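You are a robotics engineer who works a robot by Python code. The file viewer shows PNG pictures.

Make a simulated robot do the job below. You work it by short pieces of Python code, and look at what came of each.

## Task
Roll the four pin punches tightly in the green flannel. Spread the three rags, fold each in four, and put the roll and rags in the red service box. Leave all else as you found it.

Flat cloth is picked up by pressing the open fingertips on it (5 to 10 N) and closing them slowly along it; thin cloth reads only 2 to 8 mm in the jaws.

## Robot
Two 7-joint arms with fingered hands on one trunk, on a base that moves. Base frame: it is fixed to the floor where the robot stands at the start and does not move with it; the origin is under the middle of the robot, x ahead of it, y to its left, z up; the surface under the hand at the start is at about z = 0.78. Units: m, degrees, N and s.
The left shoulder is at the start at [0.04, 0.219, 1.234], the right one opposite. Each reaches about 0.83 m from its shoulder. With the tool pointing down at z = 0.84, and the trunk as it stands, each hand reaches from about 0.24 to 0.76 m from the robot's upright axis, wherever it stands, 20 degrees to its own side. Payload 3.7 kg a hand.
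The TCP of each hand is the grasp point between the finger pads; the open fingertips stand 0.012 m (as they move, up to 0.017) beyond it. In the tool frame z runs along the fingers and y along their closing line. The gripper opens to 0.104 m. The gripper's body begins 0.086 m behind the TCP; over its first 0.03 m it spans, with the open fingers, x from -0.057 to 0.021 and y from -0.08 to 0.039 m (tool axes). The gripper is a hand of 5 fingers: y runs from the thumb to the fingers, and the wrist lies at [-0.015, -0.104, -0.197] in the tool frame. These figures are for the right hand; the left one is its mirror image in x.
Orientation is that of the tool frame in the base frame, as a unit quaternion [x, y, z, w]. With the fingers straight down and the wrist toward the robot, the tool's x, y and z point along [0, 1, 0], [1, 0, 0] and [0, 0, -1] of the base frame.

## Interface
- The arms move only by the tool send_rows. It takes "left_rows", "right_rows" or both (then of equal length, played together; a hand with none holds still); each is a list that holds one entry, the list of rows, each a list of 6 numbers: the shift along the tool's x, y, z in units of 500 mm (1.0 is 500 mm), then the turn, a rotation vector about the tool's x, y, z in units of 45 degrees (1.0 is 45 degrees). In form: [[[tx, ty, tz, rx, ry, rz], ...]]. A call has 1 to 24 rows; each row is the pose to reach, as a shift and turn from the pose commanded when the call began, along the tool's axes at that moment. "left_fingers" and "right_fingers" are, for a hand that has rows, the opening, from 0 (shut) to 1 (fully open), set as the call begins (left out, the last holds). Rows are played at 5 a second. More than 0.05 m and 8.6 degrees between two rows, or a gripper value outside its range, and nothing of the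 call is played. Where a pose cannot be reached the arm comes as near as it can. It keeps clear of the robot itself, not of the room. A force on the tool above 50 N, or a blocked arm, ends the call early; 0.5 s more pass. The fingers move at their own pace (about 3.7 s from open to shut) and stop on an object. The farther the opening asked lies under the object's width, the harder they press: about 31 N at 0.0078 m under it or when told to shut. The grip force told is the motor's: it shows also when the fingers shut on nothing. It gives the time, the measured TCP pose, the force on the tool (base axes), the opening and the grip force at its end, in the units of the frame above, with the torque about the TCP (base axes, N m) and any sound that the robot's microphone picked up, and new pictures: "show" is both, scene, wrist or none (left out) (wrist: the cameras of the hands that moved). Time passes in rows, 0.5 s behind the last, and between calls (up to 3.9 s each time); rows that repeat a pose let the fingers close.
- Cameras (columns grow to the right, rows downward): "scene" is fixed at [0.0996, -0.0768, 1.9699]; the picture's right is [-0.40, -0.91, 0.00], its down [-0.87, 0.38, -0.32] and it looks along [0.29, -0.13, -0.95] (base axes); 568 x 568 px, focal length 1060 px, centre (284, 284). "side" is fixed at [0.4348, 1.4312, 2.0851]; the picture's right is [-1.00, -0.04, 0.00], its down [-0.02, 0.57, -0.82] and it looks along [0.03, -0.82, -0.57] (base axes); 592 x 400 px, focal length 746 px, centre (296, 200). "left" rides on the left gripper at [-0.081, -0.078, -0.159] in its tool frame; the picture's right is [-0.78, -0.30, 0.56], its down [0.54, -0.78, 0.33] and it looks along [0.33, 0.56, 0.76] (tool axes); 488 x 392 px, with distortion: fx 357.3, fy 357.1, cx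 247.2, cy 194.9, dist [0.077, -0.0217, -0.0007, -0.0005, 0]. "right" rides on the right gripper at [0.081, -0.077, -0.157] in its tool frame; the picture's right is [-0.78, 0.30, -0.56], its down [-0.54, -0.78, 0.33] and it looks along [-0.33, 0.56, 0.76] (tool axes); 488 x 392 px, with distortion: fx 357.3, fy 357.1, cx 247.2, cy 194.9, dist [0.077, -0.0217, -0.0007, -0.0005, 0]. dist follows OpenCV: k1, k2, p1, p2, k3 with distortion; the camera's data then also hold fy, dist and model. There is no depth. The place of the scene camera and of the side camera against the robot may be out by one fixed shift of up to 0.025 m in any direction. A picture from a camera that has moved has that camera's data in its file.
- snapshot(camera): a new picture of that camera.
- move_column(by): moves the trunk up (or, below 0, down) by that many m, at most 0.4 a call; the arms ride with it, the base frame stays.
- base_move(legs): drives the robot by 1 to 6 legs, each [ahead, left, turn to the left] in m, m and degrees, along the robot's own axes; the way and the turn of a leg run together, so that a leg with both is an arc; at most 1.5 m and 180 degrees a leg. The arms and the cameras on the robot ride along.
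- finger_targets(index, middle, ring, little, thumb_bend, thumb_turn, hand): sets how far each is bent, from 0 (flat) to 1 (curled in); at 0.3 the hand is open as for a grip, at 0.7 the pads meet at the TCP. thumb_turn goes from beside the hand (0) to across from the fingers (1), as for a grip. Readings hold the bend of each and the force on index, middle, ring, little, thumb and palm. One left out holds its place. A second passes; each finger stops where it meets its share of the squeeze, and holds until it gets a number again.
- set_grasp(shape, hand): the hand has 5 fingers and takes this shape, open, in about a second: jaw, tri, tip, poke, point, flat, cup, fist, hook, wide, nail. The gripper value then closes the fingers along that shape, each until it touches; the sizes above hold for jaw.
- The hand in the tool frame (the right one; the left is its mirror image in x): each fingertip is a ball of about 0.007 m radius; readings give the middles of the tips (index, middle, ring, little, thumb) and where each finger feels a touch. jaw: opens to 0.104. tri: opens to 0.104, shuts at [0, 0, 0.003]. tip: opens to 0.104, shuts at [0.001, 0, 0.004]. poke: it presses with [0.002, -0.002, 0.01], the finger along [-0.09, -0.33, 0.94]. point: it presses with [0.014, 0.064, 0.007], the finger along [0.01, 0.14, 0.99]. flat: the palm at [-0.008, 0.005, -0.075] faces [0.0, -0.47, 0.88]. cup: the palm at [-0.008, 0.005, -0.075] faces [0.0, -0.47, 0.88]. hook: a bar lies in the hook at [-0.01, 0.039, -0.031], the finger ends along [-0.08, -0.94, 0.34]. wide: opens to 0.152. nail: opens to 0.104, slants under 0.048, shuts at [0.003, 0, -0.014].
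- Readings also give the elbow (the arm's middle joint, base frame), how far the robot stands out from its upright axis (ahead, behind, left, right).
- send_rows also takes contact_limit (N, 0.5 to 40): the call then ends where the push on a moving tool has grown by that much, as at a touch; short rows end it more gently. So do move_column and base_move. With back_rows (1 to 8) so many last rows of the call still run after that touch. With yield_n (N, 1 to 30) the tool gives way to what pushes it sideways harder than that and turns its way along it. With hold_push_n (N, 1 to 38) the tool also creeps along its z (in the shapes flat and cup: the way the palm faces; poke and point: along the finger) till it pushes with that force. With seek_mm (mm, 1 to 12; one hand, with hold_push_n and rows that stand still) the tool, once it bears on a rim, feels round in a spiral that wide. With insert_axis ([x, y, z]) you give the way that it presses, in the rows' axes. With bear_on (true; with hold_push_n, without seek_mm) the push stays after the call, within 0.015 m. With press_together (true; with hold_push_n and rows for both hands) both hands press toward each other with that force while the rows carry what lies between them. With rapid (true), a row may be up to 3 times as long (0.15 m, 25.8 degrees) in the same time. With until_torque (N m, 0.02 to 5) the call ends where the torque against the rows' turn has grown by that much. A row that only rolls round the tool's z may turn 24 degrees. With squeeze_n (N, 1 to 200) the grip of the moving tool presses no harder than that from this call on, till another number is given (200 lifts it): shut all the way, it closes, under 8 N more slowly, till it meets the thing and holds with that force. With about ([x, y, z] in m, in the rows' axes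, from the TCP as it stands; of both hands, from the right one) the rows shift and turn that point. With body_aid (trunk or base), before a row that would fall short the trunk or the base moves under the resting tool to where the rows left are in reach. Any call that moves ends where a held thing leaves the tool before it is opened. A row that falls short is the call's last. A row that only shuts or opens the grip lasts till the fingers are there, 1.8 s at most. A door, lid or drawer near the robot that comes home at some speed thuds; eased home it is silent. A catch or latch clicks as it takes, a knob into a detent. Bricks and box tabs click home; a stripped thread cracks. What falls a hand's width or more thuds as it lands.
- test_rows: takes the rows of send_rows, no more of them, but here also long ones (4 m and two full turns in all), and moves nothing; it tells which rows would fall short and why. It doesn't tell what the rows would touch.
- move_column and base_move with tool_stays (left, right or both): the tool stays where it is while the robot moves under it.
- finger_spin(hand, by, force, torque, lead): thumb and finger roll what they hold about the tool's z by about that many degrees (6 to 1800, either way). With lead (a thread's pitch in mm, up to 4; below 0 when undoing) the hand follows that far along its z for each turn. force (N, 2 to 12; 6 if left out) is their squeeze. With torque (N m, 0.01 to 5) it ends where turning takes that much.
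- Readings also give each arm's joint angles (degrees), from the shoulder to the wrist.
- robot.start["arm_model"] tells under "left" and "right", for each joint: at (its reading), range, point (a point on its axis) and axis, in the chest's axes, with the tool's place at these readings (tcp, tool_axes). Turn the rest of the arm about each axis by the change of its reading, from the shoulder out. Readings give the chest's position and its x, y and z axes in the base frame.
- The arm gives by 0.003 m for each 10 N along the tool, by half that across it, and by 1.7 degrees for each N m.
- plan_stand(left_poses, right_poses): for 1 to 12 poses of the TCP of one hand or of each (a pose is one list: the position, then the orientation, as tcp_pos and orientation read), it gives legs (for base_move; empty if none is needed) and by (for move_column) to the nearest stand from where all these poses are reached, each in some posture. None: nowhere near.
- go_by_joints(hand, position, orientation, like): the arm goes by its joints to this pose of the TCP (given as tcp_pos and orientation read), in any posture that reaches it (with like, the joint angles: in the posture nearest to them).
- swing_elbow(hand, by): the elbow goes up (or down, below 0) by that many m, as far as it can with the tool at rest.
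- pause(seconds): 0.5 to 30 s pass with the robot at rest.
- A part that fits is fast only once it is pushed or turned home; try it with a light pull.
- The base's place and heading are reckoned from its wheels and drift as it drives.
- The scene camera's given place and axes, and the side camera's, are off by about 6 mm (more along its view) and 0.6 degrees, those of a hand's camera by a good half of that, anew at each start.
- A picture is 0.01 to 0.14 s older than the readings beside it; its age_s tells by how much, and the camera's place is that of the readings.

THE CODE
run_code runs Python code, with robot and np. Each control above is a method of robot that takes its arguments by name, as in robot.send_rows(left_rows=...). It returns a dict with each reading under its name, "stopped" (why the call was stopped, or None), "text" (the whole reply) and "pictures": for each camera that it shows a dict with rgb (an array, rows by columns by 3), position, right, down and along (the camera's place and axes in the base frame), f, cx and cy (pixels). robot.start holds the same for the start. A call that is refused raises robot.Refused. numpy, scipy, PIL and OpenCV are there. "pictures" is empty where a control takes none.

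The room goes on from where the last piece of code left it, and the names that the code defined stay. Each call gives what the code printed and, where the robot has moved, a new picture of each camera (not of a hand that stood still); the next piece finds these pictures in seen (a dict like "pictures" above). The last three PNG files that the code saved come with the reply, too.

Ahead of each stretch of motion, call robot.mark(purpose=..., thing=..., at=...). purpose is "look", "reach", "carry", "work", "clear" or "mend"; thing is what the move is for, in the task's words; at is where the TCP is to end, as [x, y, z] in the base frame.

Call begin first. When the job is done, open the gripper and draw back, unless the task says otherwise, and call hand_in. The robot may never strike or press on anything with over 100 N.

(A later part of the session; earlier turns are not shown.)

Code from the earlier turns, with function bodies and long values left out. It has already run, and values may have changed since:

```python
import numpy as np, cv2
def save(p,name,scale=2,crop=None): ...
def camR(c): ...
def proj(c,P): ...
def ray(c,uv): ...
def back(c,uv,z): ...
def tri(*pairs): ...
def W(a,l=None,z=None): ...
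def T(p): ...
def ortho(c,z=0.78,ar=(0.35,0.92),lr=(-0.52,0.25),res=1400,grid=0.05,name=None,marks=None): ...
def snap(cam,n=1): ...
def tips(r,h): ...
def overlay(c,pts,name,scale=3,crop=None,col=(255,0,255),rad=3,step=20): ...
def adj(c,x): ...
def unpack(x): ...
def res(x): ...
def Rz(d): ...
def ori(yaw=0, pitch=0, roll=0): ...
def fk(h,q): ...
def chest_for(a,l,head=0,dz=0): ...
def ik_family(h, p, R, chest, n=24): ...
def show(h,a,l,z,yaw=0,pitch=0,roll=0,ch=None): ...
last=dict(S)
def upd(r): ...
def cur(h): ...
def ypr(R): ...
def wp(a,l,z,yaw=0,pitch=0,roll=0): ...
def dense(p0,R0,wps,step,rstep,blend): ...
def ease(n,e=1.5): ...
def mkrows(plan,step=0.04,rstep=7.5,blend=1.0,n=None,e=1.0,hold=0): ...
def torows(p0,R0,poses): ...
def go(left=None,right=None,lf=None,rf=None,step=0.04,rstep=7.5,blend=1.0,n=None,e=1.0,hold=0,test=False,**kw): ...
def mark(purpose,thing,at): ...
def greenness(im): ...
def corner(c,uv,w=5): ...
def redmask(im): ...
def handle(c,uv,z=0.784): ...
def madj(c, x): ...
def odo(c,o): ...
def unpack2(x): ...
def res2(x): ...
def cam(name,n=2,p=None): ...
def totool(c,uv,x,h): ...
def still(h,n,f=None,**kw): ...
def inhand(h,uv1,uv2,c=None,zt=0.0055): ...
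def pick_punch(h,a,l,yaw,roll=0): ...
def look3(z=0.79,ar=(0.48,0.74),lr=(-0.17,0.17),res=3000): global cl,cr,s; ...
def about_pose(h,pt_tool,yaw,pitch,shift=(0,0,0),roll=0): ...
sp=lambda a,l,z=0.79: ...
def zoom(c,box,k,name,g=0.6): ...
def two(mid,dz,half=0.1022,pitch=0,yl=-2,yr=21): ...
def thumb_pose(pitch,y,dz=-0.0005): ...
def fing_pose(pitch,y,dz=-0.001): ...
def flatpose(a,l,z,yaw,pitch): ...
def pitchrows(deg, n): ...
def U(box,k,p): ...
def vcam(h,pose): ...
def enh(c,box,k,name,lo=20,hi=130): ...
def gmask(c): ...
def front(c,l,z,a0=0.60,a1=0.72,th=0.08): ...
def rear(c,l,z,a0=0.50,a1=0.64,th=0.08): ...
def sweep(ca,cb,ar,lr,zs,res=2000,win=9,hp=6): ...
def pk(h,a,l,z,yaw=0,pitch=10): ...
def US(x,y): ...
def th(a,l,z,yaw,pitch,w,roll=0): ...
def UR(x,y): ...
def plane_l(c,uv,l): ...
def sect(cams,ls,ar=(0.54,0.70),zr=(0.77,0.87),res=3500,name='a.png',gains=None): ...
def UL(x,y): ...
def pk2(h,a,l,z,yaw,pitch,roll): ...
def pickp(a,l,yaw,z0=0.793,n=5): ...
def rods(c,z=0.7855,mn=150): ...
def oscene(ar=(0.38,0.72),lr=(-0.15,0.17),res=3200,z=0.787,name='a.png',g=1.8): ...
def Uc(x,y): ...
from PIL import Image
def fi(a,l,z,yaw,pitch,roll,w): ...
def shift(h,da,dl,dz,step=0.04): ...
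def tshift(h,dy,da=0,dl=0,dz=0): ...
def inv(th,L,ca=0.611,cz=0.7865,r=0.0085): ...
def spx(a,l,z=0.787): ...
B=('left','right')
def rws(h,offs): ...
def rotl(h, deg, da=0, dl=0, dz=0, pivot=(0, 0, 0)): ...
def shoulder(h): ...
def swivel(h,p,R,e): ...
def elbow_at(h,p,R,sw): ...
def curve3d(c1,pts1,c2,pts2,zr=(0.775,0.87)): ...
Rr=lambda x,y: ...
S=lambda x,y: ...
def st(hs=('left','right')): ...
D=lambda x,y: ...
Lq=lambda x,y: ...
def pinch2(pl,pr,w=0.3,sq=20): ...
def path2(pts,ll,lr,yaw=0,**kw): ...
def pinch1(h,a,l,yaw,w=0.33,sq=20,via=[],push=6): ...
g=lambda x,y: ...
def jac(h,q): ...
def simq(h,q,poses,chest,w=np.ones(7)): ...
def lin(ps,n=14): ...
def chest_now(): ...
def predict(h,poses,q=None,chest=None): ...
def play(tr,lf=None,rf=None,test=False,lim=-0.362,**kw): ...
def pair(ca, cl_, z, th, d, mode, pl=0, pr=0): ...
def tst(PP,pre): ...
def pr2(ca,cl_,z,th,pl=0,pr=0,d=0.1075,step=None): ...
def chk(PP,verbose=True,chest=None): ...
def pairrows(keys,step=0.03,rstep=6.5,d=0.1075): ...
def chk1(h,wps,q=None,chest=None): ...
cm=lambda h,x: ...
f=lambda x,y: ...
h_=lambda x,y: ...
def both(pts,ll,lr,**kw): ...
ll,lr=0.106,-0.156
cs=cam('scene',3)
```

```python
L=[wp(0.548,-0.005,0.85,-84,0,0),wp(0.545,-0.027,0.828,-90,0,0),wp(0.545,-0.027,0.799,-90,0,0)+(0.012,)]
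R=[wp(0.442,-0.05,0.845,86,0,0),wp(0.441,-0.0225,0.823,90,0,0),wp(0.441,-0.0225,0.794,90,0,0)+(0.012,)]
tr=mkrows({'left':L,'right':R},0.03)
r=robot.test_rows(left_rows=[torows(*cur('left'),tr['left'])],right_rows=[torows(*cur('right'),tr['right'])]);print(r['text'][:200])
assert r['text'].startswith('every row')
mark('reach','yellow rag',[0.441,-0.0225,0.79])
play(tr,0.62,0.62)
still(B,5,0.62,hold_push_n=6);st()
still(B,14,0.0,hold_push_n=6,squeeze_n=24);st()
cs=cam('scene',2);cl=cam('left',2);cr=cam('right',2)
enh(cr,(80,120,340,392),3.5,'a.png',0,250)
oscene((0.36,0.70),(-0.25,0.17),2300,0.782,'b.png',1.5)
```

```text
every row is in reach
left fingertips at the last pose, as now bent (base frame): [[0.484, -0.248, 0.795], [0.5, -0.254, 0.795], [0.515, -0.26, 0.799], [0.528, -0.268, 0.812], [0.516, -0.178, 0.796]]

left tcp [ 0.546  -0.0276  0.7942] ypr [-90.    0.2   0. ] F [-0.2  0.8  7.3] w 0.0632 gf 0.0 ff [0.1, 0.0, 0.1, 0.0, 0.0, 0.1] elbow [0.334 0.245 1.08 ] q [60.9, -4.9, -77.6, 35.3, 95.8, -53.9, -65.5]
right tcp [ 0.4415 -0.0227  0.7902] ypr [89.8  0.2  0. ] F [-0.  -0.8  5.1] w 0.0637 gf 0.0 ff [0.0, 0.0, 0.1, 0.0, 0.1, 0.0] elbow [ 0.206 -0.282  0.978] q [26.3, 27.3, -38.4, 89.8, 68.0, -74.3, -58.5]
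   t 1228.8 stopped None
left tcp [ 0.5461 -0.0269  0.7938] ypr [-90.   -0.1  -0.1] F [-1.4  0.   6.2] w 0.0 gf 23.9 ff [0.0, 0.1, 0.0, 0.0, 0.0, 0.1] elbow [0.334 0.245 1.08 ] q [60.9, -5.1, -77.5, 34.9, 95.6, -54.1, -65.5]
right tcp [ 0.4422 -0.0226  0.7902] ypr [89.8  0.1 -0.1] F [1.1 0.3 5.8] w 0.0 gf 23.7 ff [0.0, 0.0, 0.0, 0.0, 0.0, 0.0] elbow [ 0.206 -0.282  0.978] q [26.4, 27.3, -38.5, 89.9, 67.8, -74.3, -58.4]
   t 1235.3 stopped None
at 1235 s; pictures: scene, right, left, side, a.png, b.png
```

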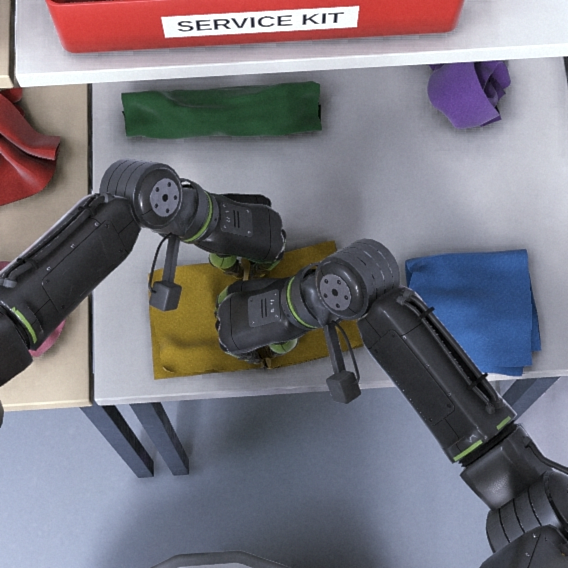

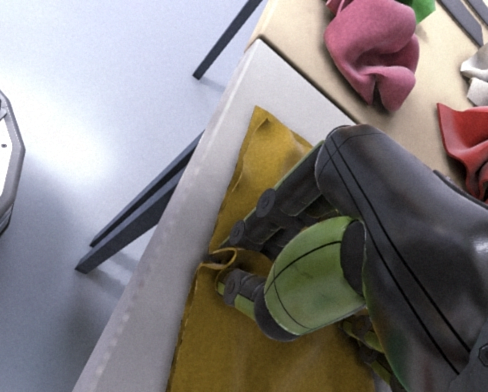

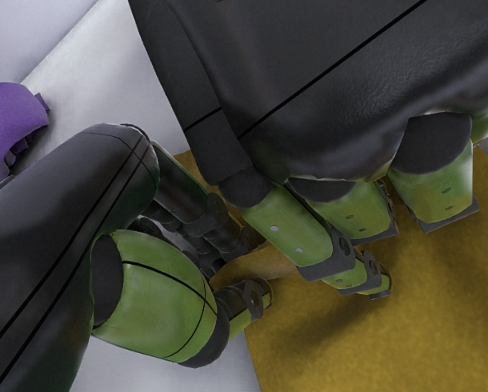

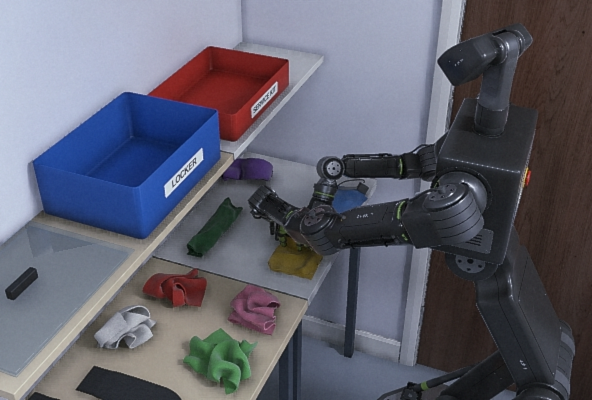

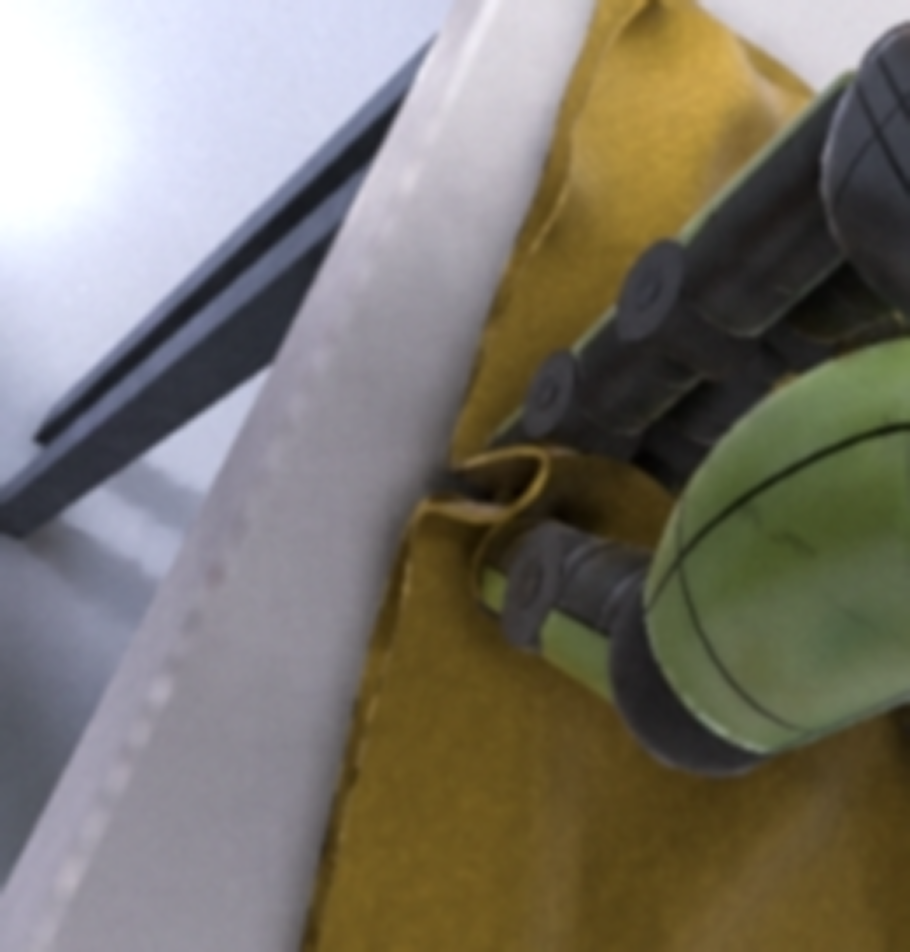

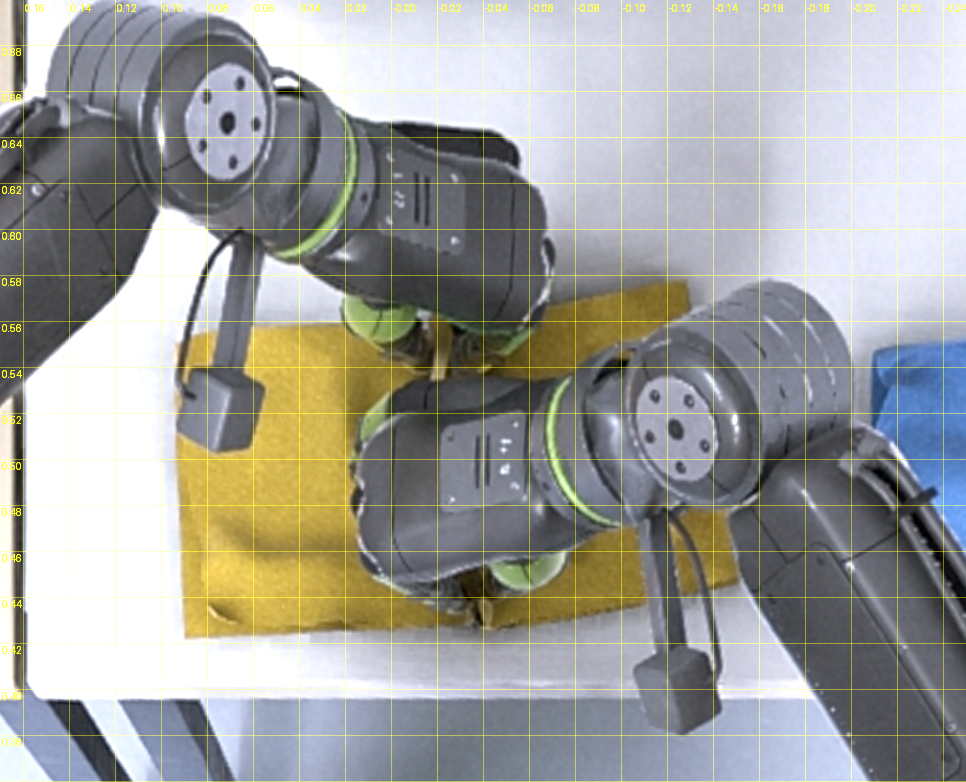

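```python
print(last['right_bend'],last['left_bend'],np.array(last['right_fingertips']).round(3))
mark('mend','yellow rag',[0.441,-0.027,0.79])
go(right=[wp(0.4415,-0.0225,0.796,90,0,0)],n=2)
go(right=[wp(0.4415,-0.027,0.796,90,0,0)],rf=0.3,n=5)
still('right',5,0.3,hold_push_n=6);st('right')
cr=cam('right',1);enh(cr,(80,120,340,392),3,'c.png',0,250)
still('right',9,0.0,hold_push_n=6,squeeze_n=24);st()
print(last['right_bend'],np.array(last['right_fingertips']).round(3))
cs=cam('scene',2);cl=cam('left',2);cr=cam('right',2)
enh(cr,(80,120,340,392),3,'a.png',0,250)
oscene((0.36,0.70),(-0.25,0.17),2300,0.782,'b.png',1.5)
```

```text
[0.71, 0.72, 0.72, 0.49, 0.62, 1.0] [0.71, 0.72, 0.72, 0.72, 0.62, 1.0] [[ 0.005 -0.001  0.003]
 [-0.009 -0.002  0.003]
 [-0.028 -0.001  0.002]
 [-0.041  0.037 -0.012]
 [ 0.001 -0.017  0.002]]
right tcp [ 0.4415 -0.0261  0.7907] ypr [89.7  0.1 -0.1] F [-0.7  0.3  6.9] w 0.0307 gf 0.1 ff [0.1, 0.1, 0.0, 0.0, 0.0, 0.0] elbow [ 0.204 -0.285  0.979] q [26.2, 27.8, -38.2, 90.1, 68.2, -74.3, -58.7]
   t 1239.3 stopped None
left tcp [ 0.5457 -0.0274  0.7938] ypr [-90.  -0.   0.] F [-0.6 -0.4  6. ] w 0.0 gf 24.0 ff [0.1, 0.0, 0.0, 0.0, 0.0, 0.0] elbow [0.334 0.245 1.079] q [60.8, -5.0, -77.6, 35.1, 95.5, -54.0, -65.3]
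right tcp [ 0.442  -0.0264  0.7911] ypr [89.8  0.1 -0.1] F [0.2 1.  4.5] w 0.0 gf 23.9 ff [0.1, 0.1, 0.1, 0.0, 0.1, 0.0] elbow [ 0.206 -0.284  0.979] q [26.3, 27.8, -38.2, 90.0, 68.4, -74.4, -58.8]
   t 1242.6 stopped None
[0.69, 0.71, 0.71, 0.72, 0.68, 1.0] [[ 0.006  0.004  0.004]
 [-0.011  0.004  0.004]
 [-0.028  0.001  0.001]
 [-0.042  0.002 -0.012]
 [-0.    -0.012  0.003]]
at 1243 s; pictures: scene, right, side, c.png, a.png, b.png
```

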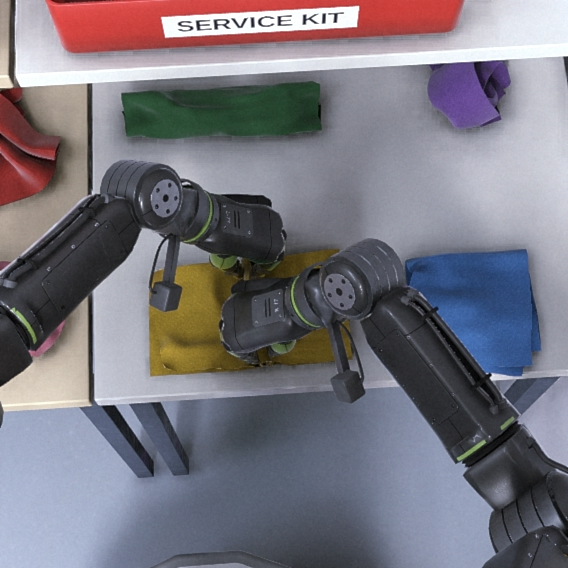

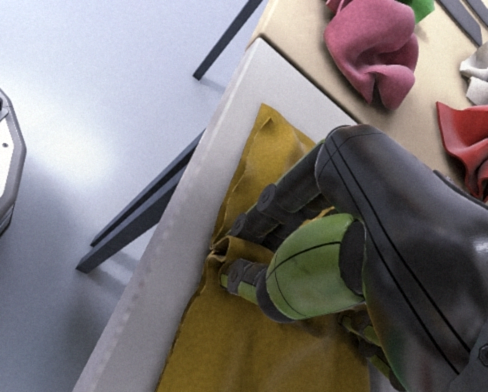

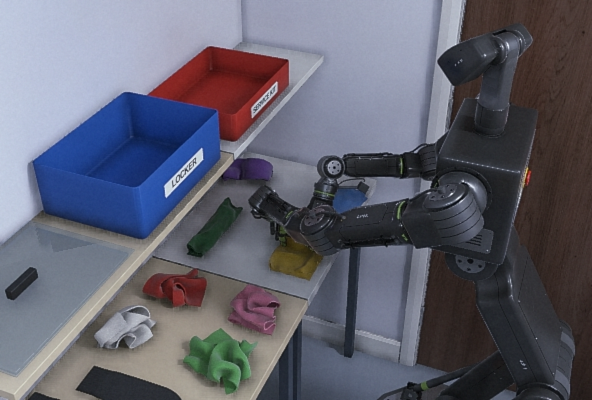

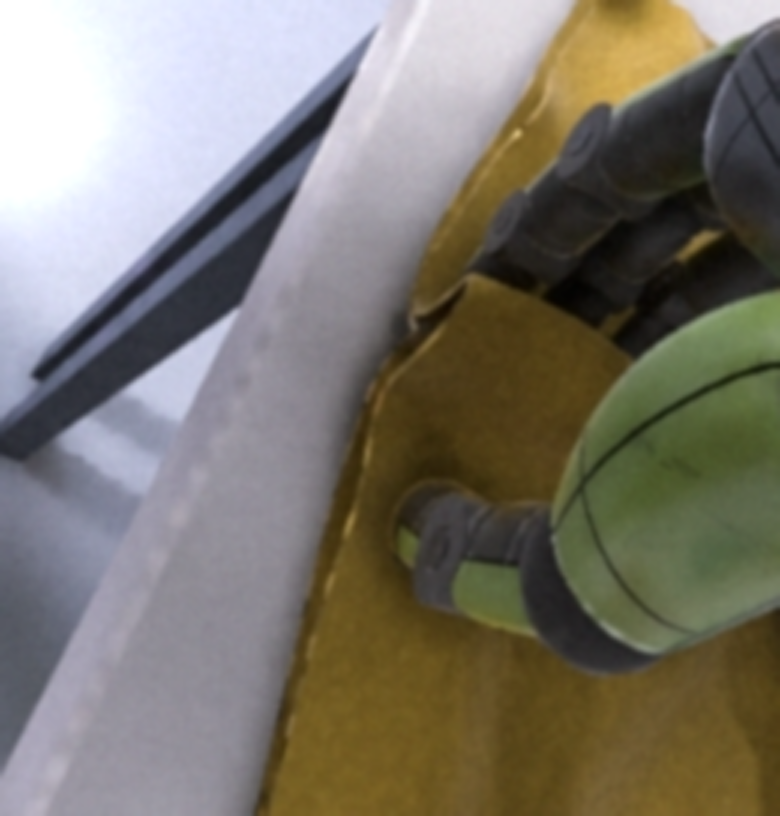

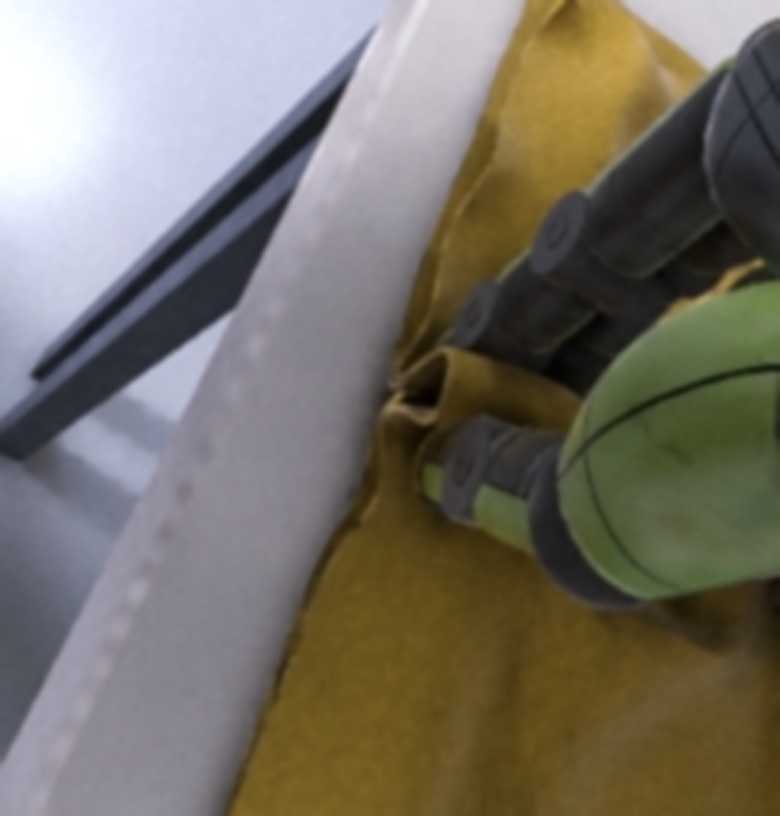

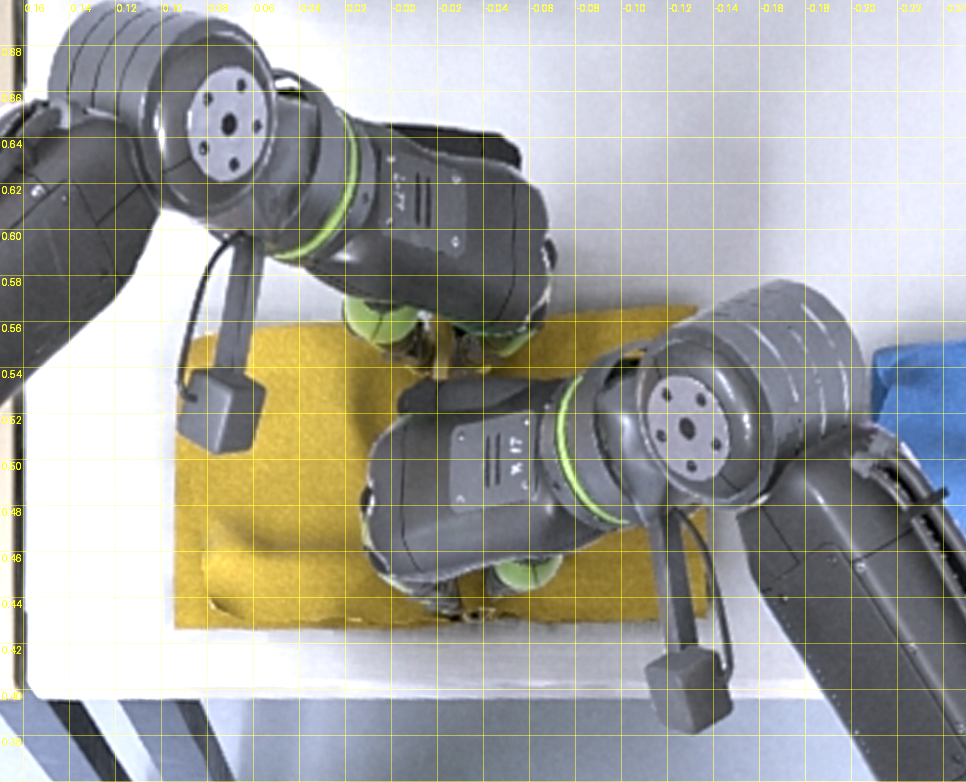

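```python
mark('mend','yellow rag',[0.441,-0.018,0.79])
go(right=[wp(0.4415,-0.024,0.794,90,0,0)],rf=0.12,n=3)
go(right=[wp(0.4415,-0.020,0.806,90,0,0)],rf=0.42,n=5);st('right')
cs=cam('scene',3);cr=cam('right',2)
enh(cr,(80,120,340,392),3,'a.png',0,250)
oscene((0.38,0.62),(-0.2,0.14),2800,0.782,'b.png',1.5)
```

```text
right tcp [ 0.4419 -0.0206  0.806 ] ypr [90.3 -0.2  0.1] F [-0.4  0.   0.4] w 0.0426 gf 0.1 ff [0.0, 0.0, 0.0, 0.0, 0.1, 0.0] elbow [ 0.21  -0.284  0.982] q [27.6, 27.6, -38.5, 92.0, 68.1, -76.3, -56.3]
   t 1245.1 stopped None
at 1245 s; pictures: scene, right, side, a.png, b.png
```

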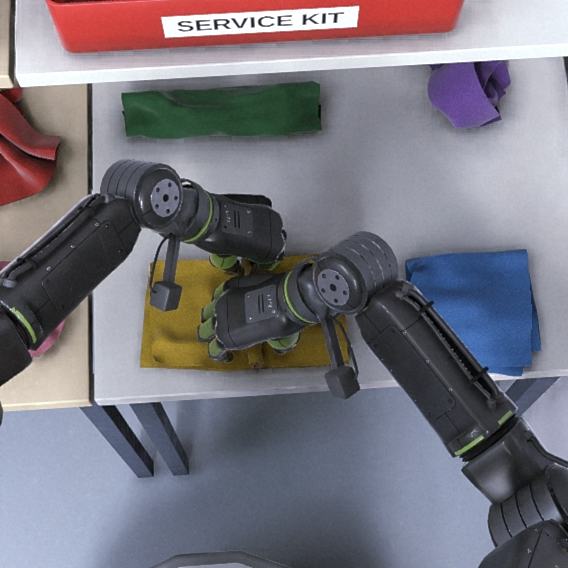

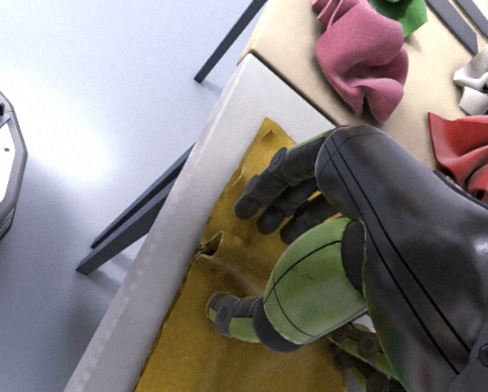

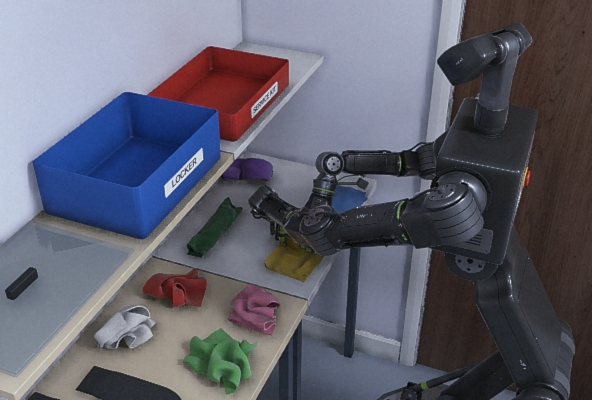

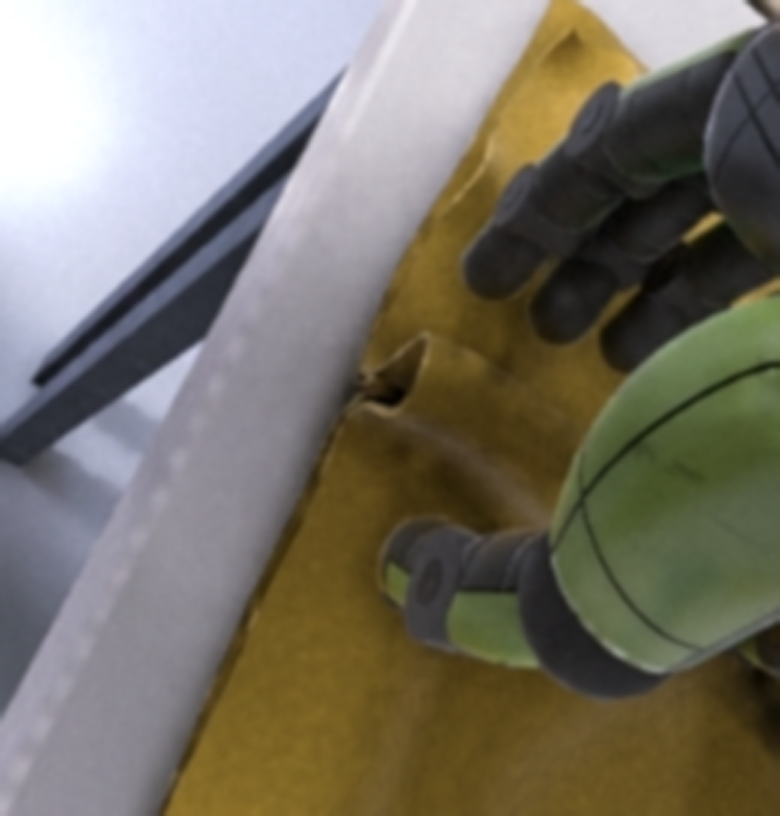

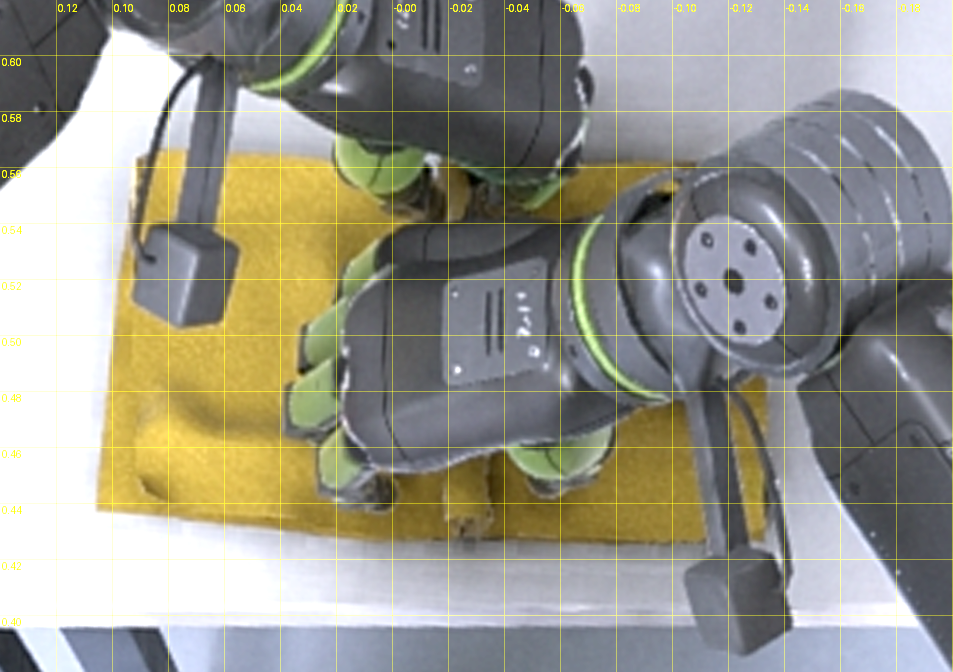

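```python
import inspect
print(cur('left'),cur('right'))
print(st('left'),st('right'))
cs=cam('scene',3); cr=cam('right',3); cl=cam('left',3)
```

```text
(array([ 0.5024, -0.2151,  0.7938]), array([[ 0.938 , -0.3466,  0.    ],
       [-0.3466, -0.938 , -0.    ],
       [ 0.    ,  0.    , -1.    ]])) (array([ 0.4073, -0.1726,  0.806 ]), array([[-0.9395,  0.3426, -0.0027],
       [ 0.3426,  0.9395, -0.0036],
       [ 0.0013, -0.0043, -1.    ]]))
left tcp [ 0.5458 -0.0274  0.7938] ypr [-90.  -0.   0.] F [-0.9  0.   6.2] w 0.0 gf 24.5 ff [0.0, 0.1, 0.0, 0.0, 0.0, 0.1] elbow [0.334 0.245 1.079] q [60.9, -4.9, -77.6, 35.3, 95.5, -54.0, -65.2]
   t 1245.1 stopped None
right tcp [ 0.4419 -0.0206  0.806 ] ypr [90.3 -0.2  0.1] F [-0.4  0.   0.4] w 0.0426 gf 0.1 ff [0.0, 0.0, 0.0, 0.0, 0.1, 0.0] elbow [ 0.21  -0.284  0.982] q [27.6, 27.6, -38.5, 92.0, 68.1, -76.3, -56.3]
   t 1245.1 stopped None
None None
at 1245 s; pictures: none, as the robot has not moved
```

```python
oscene((0.38,0.86),(-0.42,0.17),1600,name='a.png')
Image.fromarray(cv2.resize(cr['rgb'],None,fx=2,fy=2,interpolation=cv2.INTER_CUBIC)).save('b.png')
Image.fromarray(cv2.resize(cl['rgb'],None,fx=2,fy=2,interpolation=cv2.INTER_CUBIC)).save('c.png')
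```

```text
at 1245 s; pictures: a.png, b.png, c.png
```

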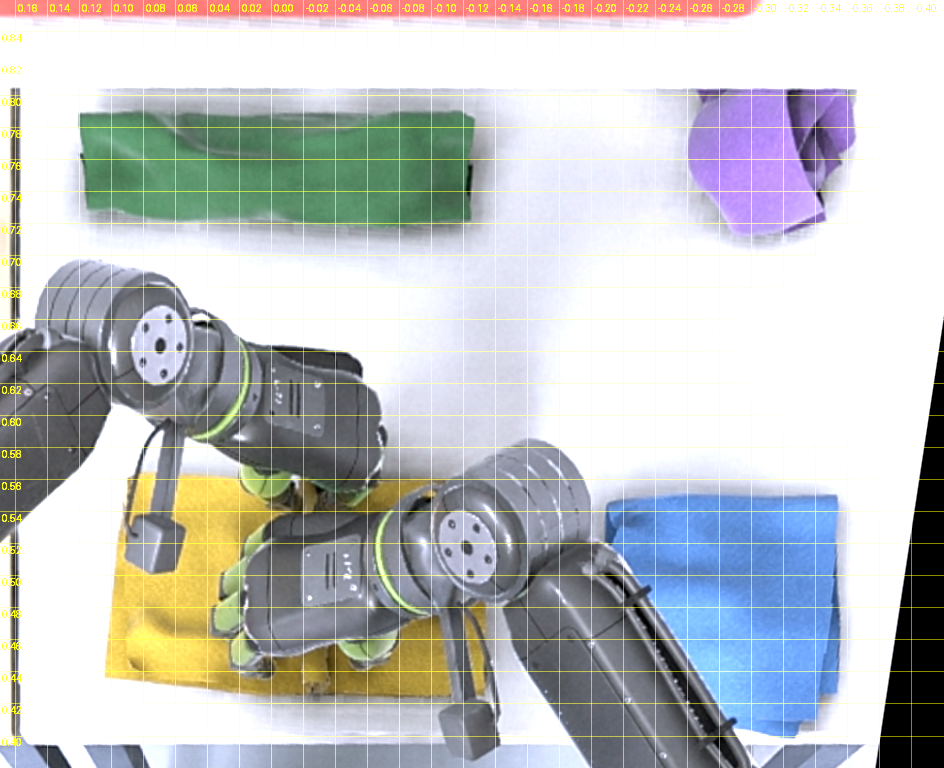

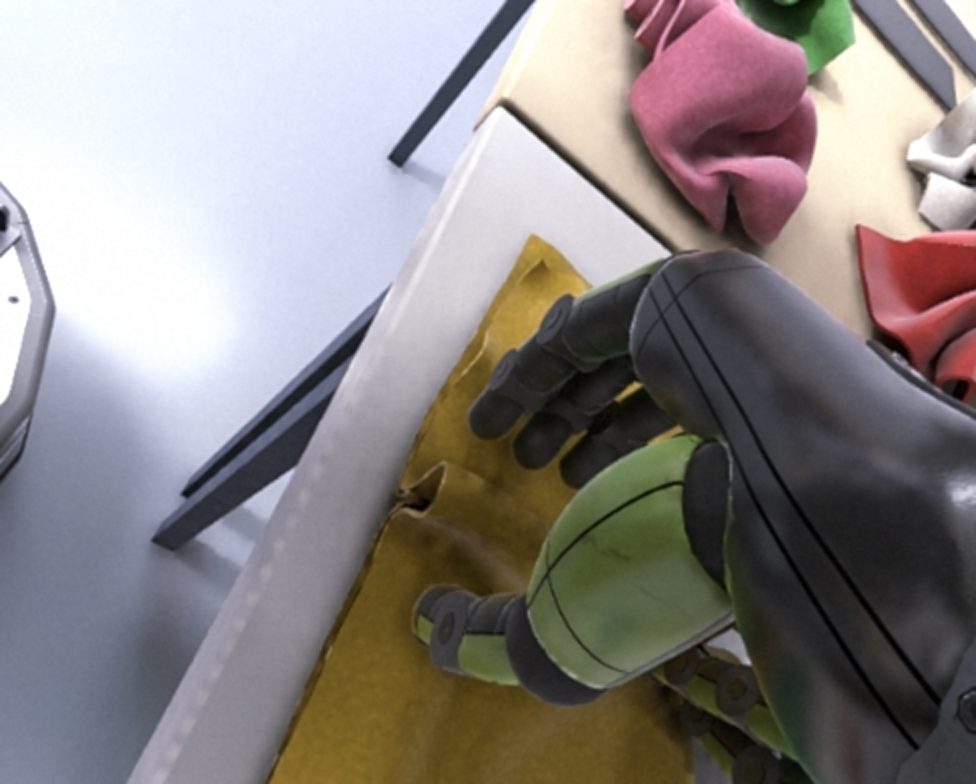

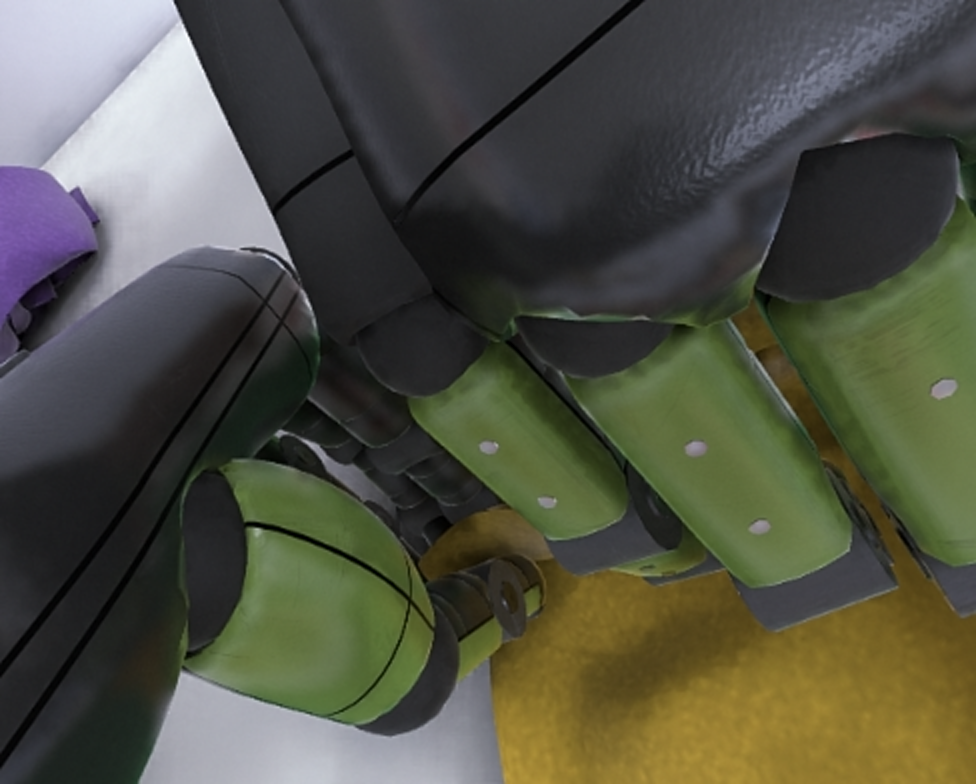

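```python
mark('reach','yellow rag',[0.443,-0.012,0.79])
go(right=[wp(0.443,-0.0135,0.80,90,0,0),wp(0.443,-0.012,0.795,90,0,0)],rf=0.46,step=0.008)
still('right',5,None,hold_push_n=6);st('right')
still('right',11,0.0,hold_push_n=6,squeeze_n=24);st()
cs=cam('scene',3); cr=cam('right',3)
oscene((0.38,0.62),(-0.18,0.17),2800,name='a.png')
enh(cr,(130,130,330,330),4,'b.png',10,150)
```

```text
right tcp [ 0.4426 -0.0115  0.7904] ypr [89.9  0.3  0.1] F [-0.7 -0.5  6.6] w 0.0476 gf 0.1 ff [0.1, 0.1, 0.0, 0.0, 0.0, 0.0] elbow [ 0.21  -0.276  0.977] q [27.0, 26.0, -39.2, 89.3, 67.3, -74.1, -57.7]
   t 1247.6 stopped None
left tcp [ 0.5458 -0.0273  0.7939] ypr [-90.  -0.   0.] F [-0.4 -0.   5.8] w 0.0 gf 24.4 ff [0.0, 0.0, 0.0, 0.0, 0.1, 0.0] elbow [0.334 0.245 1.079] q [60.8, -5.0, -77.6, 35.2, 95.5, -54.0, -65.3]
right tcp [ 0.4433 -0.0113  0.7912] ypr [89.9  0.4 -0.1] F [ 0.8 -0.7  5.8] w 0.0 gf 24.0 ff [0.0, 0.0, 0.1, 0.1, 0.0, 0.0] elbow [ 0.21  -0.276  0.977] q [27.0, 26.0, -39.3, 89.5, 67.0, -74.1, -57.5]
   t 1252.4 stopped None
at 1252 s; pictures: scene, right, side, a.png, b.png
```

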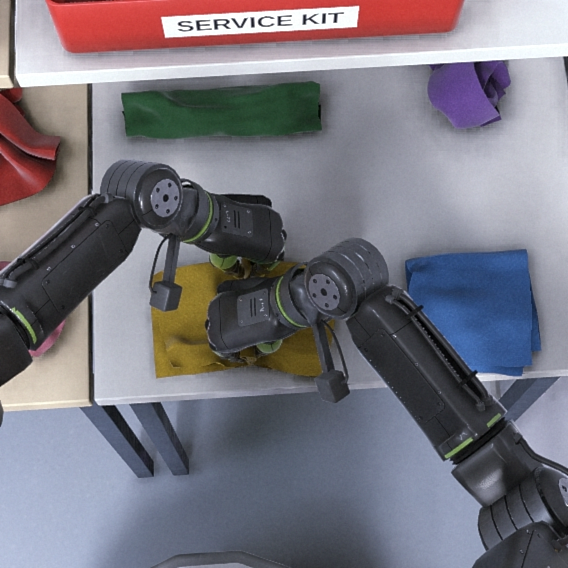

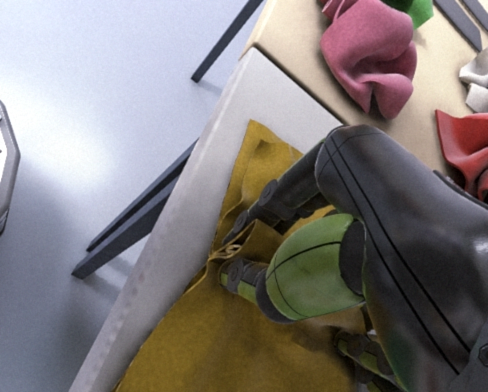

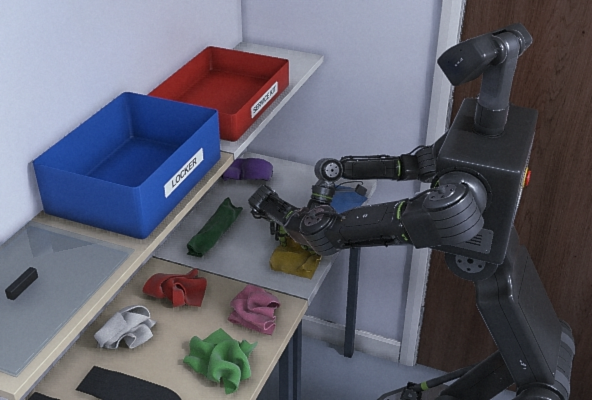

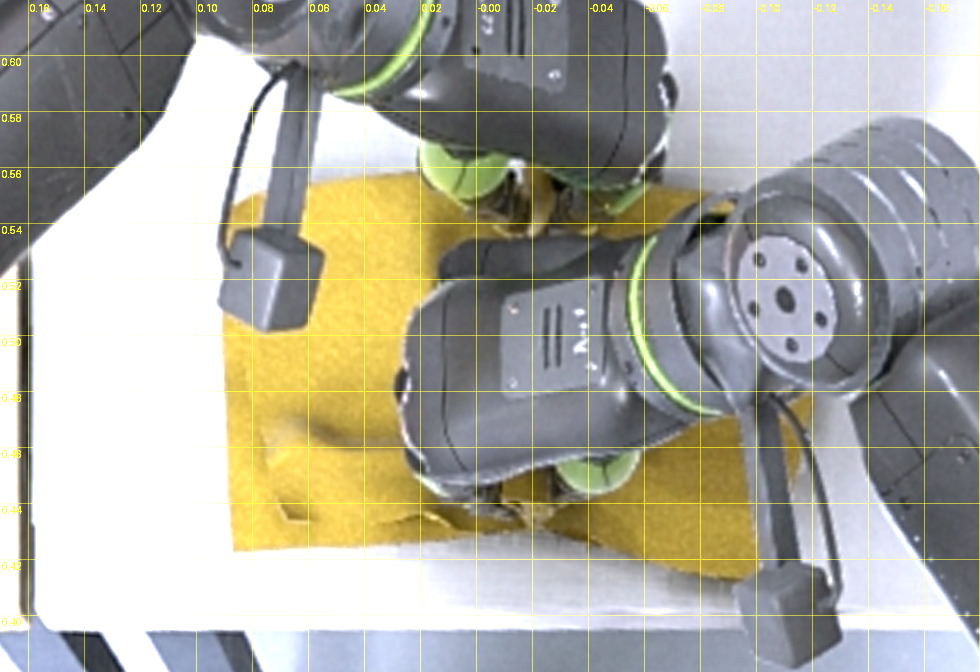

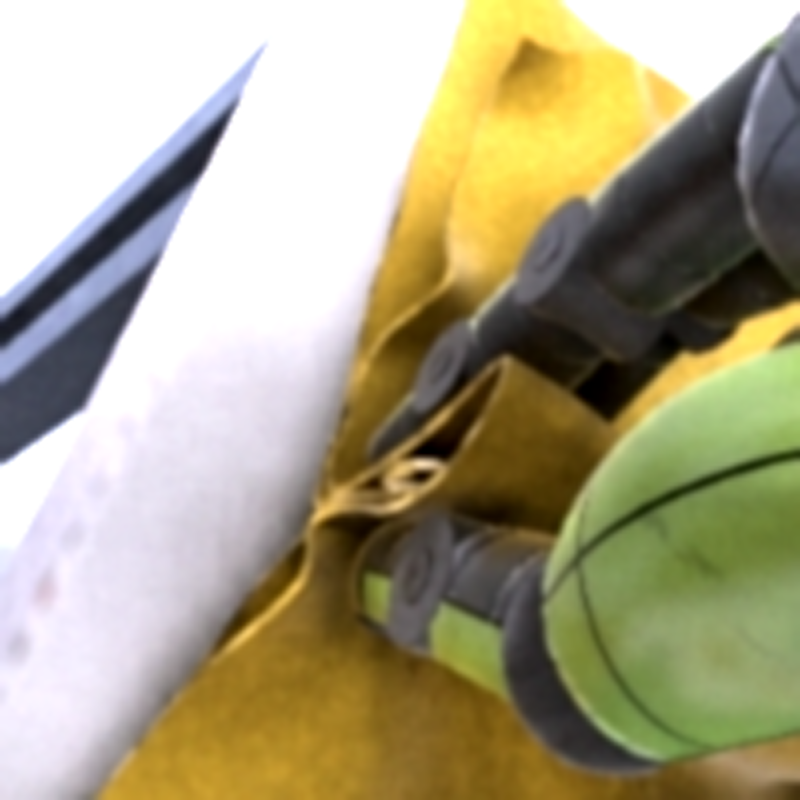

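```python
print(pr2(0.4945,-0.019,0.7905,0,0,0,d=0.103))
for th in (-8,0,8):
    a_,b_=pr2(0.4945,-0.019,0.7905,th,0,0,d=0.103); print(th,T(a_[0]),T(b_[0]))
```

```text
((array([ 0.5055, -0.2072,  0.7955]), array([[ 0.9379, -0.3469,  0.    ],
       [-0.3469, -0.9379,  0.    ],
       [ 0.    ,  0.    , -1.    ]])), (array([ 0.4089, -0.1715,  0.7905]), array([[-0.9379,  0.3469,  0.    ],
       [ 0.3469,  0.9379,  0.    ],
       [ 0.    ,  0.    , -1.    ]])))
-8 [ 0.5455 -0.0262  0.7955] [ 0.4435 -0.0118  0.7905]
0 [ 0.546  -0.019   0.7955] [ 0.443  -0.019   0.7905]
8 [ 0.5455 -0.0118  0.7955] [ 0.4435 -0.0262  0.7905]
at 1252 s; pictures: none, as the robot has not moved
```

```python
mark('work','yellow rag',[0.49,-0.025,0.86])
a1,b1=pr2(0.4945,-0.020,0.82,-3,0,0,d=0.101)
a1=(a1[0],ori(-90,0,0)); b1=(b1[0],ori(90,0,0))
a2,b2=pr2(0.490,-0.026,0.858,1,0,0,d=0.099)
go(left=[a1,a2],right=[b1,b2],step=0.018); st()
cs=cam('scene',2); cr=cam('right',2); cd=cam('side',3)
enh(cd,(230,180,370,300),7,'a.png',10,160)
```

```text
left tcp [ 0.5392 -0.0246  0.8609] ypr [-89.   -0.2  -0.2] F [-0.3 -0.3  0.5] w 0.0 gf 23.9 ff [0.0, 0.0, 0.1, 0.0, 0.0, 0.1] elbow [0.35  0.29  1.106] q [66.7, 3.2, -80.9, 54.3, 93.9, -55.5, -49.3]
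right tcp [ 0.4404 -0.0271  0.8545] ypr [90.8 -0.   0.2] F [-0.1  0.4  0.2] w 0.0 gf 24.2 ff [0.0, 0.0, 0.0, 0.0, 0.0, 0.1] elbow [ 0.22  -0.296  0.995] q [30.3, 30.0, -36.7, 98.2, 71.0, -81.4, -51.4]
   t 1253.9 stopped None
at 1254 s; pictures: scene, right, left, side, a.png
```

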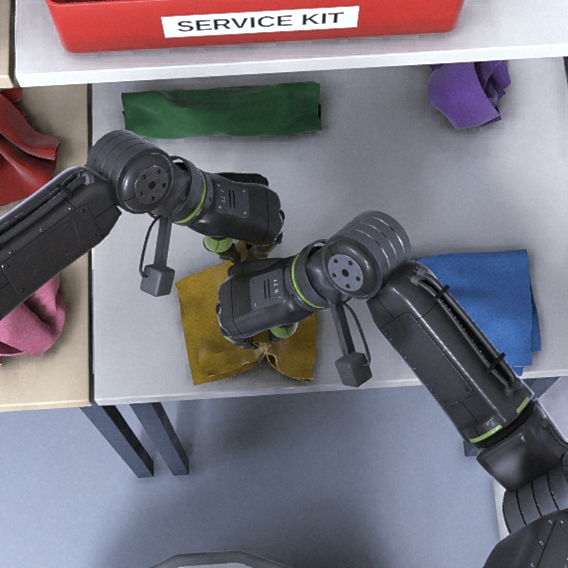

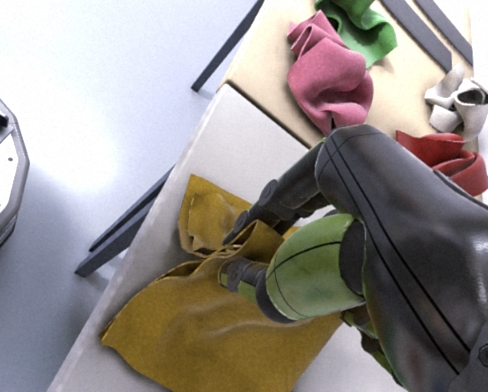

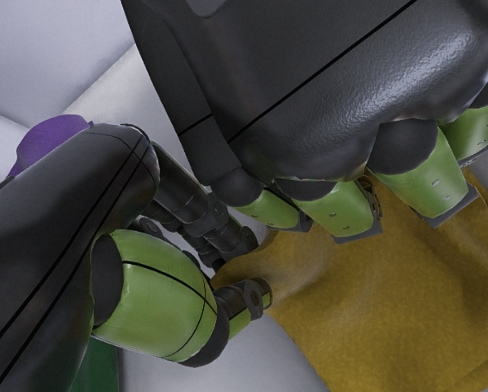

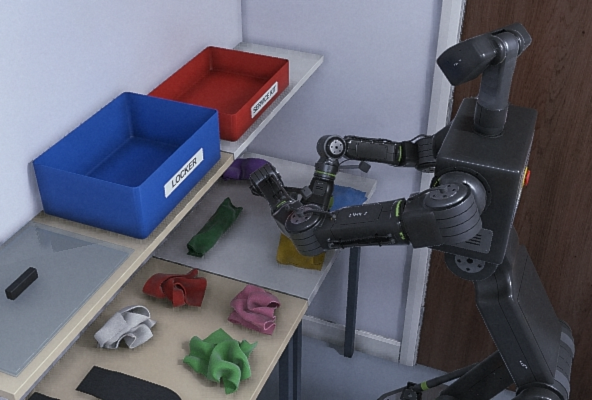

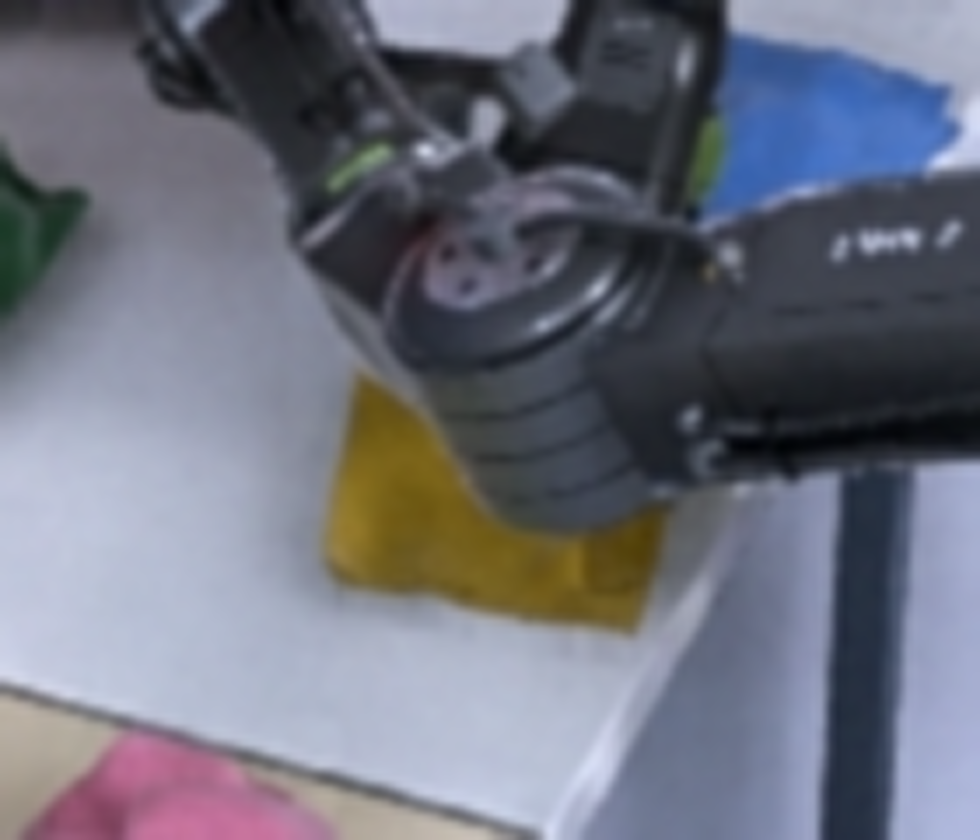

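```python
K1=[(0.490,-0.026,0.858,1,0,0),(0.48,-0.032,0.917,5,0,-4),(0.42,-0.03,0.922,42,10,-18),(0.365,-0.03,0.907,74,20,-28),(0.356,-0.03,0.86,80,20,-24),(0.362,-0.03,0.818,80,16,-18)]
tr=pairrows(K1,0.03,d=0.099)
play(tr,test='q')
print(len(tr['left']))
mark('work','yellow rag',[0.362,-0.03,0.818])
play(tr); st()
cs=cam('scene',2); cr=cam('right',2); cd=cam('side',3)
enh(cd,(260,200,400,320),7,'a.png',10,160)
```

```text
left elbow l min 0.295 max 0.404 zmax 1.132 wrist l min 0.060 q end [ 36.  15. -92. 112. -18. -89.  83.] margin [98. 27. 54. 19. 71. 20. 89.]
right elbow l min -0.327 max -0.298 zmax 1.043 wrist l min -0.130 q end [  38.   36.  -62.  108.   68. -101. -107.] margin [98. 54. 85. 21. 87.  6. 65.]
18
left tcp [0.3705 0.0187 0.8228] ypr [-9.7 16.1  0. ] F [ 0.2 -1.3  0.3] w 0.0 gf 24.2 ff [0.1, 0.0, 0.1, 0.1, 0.0, 0.0] elbow [0.235 0.353 0.974] q [35.3, 14.9, -92.3, 112.8, -18.1, -89.8, 83.4]
right tcp [ 0.3528 -0.0786  0.8176] ypr [170.2 -18.   -0.1] F [-0.7  1.4  0.2] w 0.0 gf 24.6 ff [0.0, 0.1, 0.0, 0.0, 0.0, 0.0] elbow [ 0.26  -0.331  1.059] q [47.8, 39.0, -74.5, 108.9, 74.1, -92.7, -103.4]
   t 1258.0 stopped None
at 1258 s; pictures: scene, right, left, side, a.png
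```

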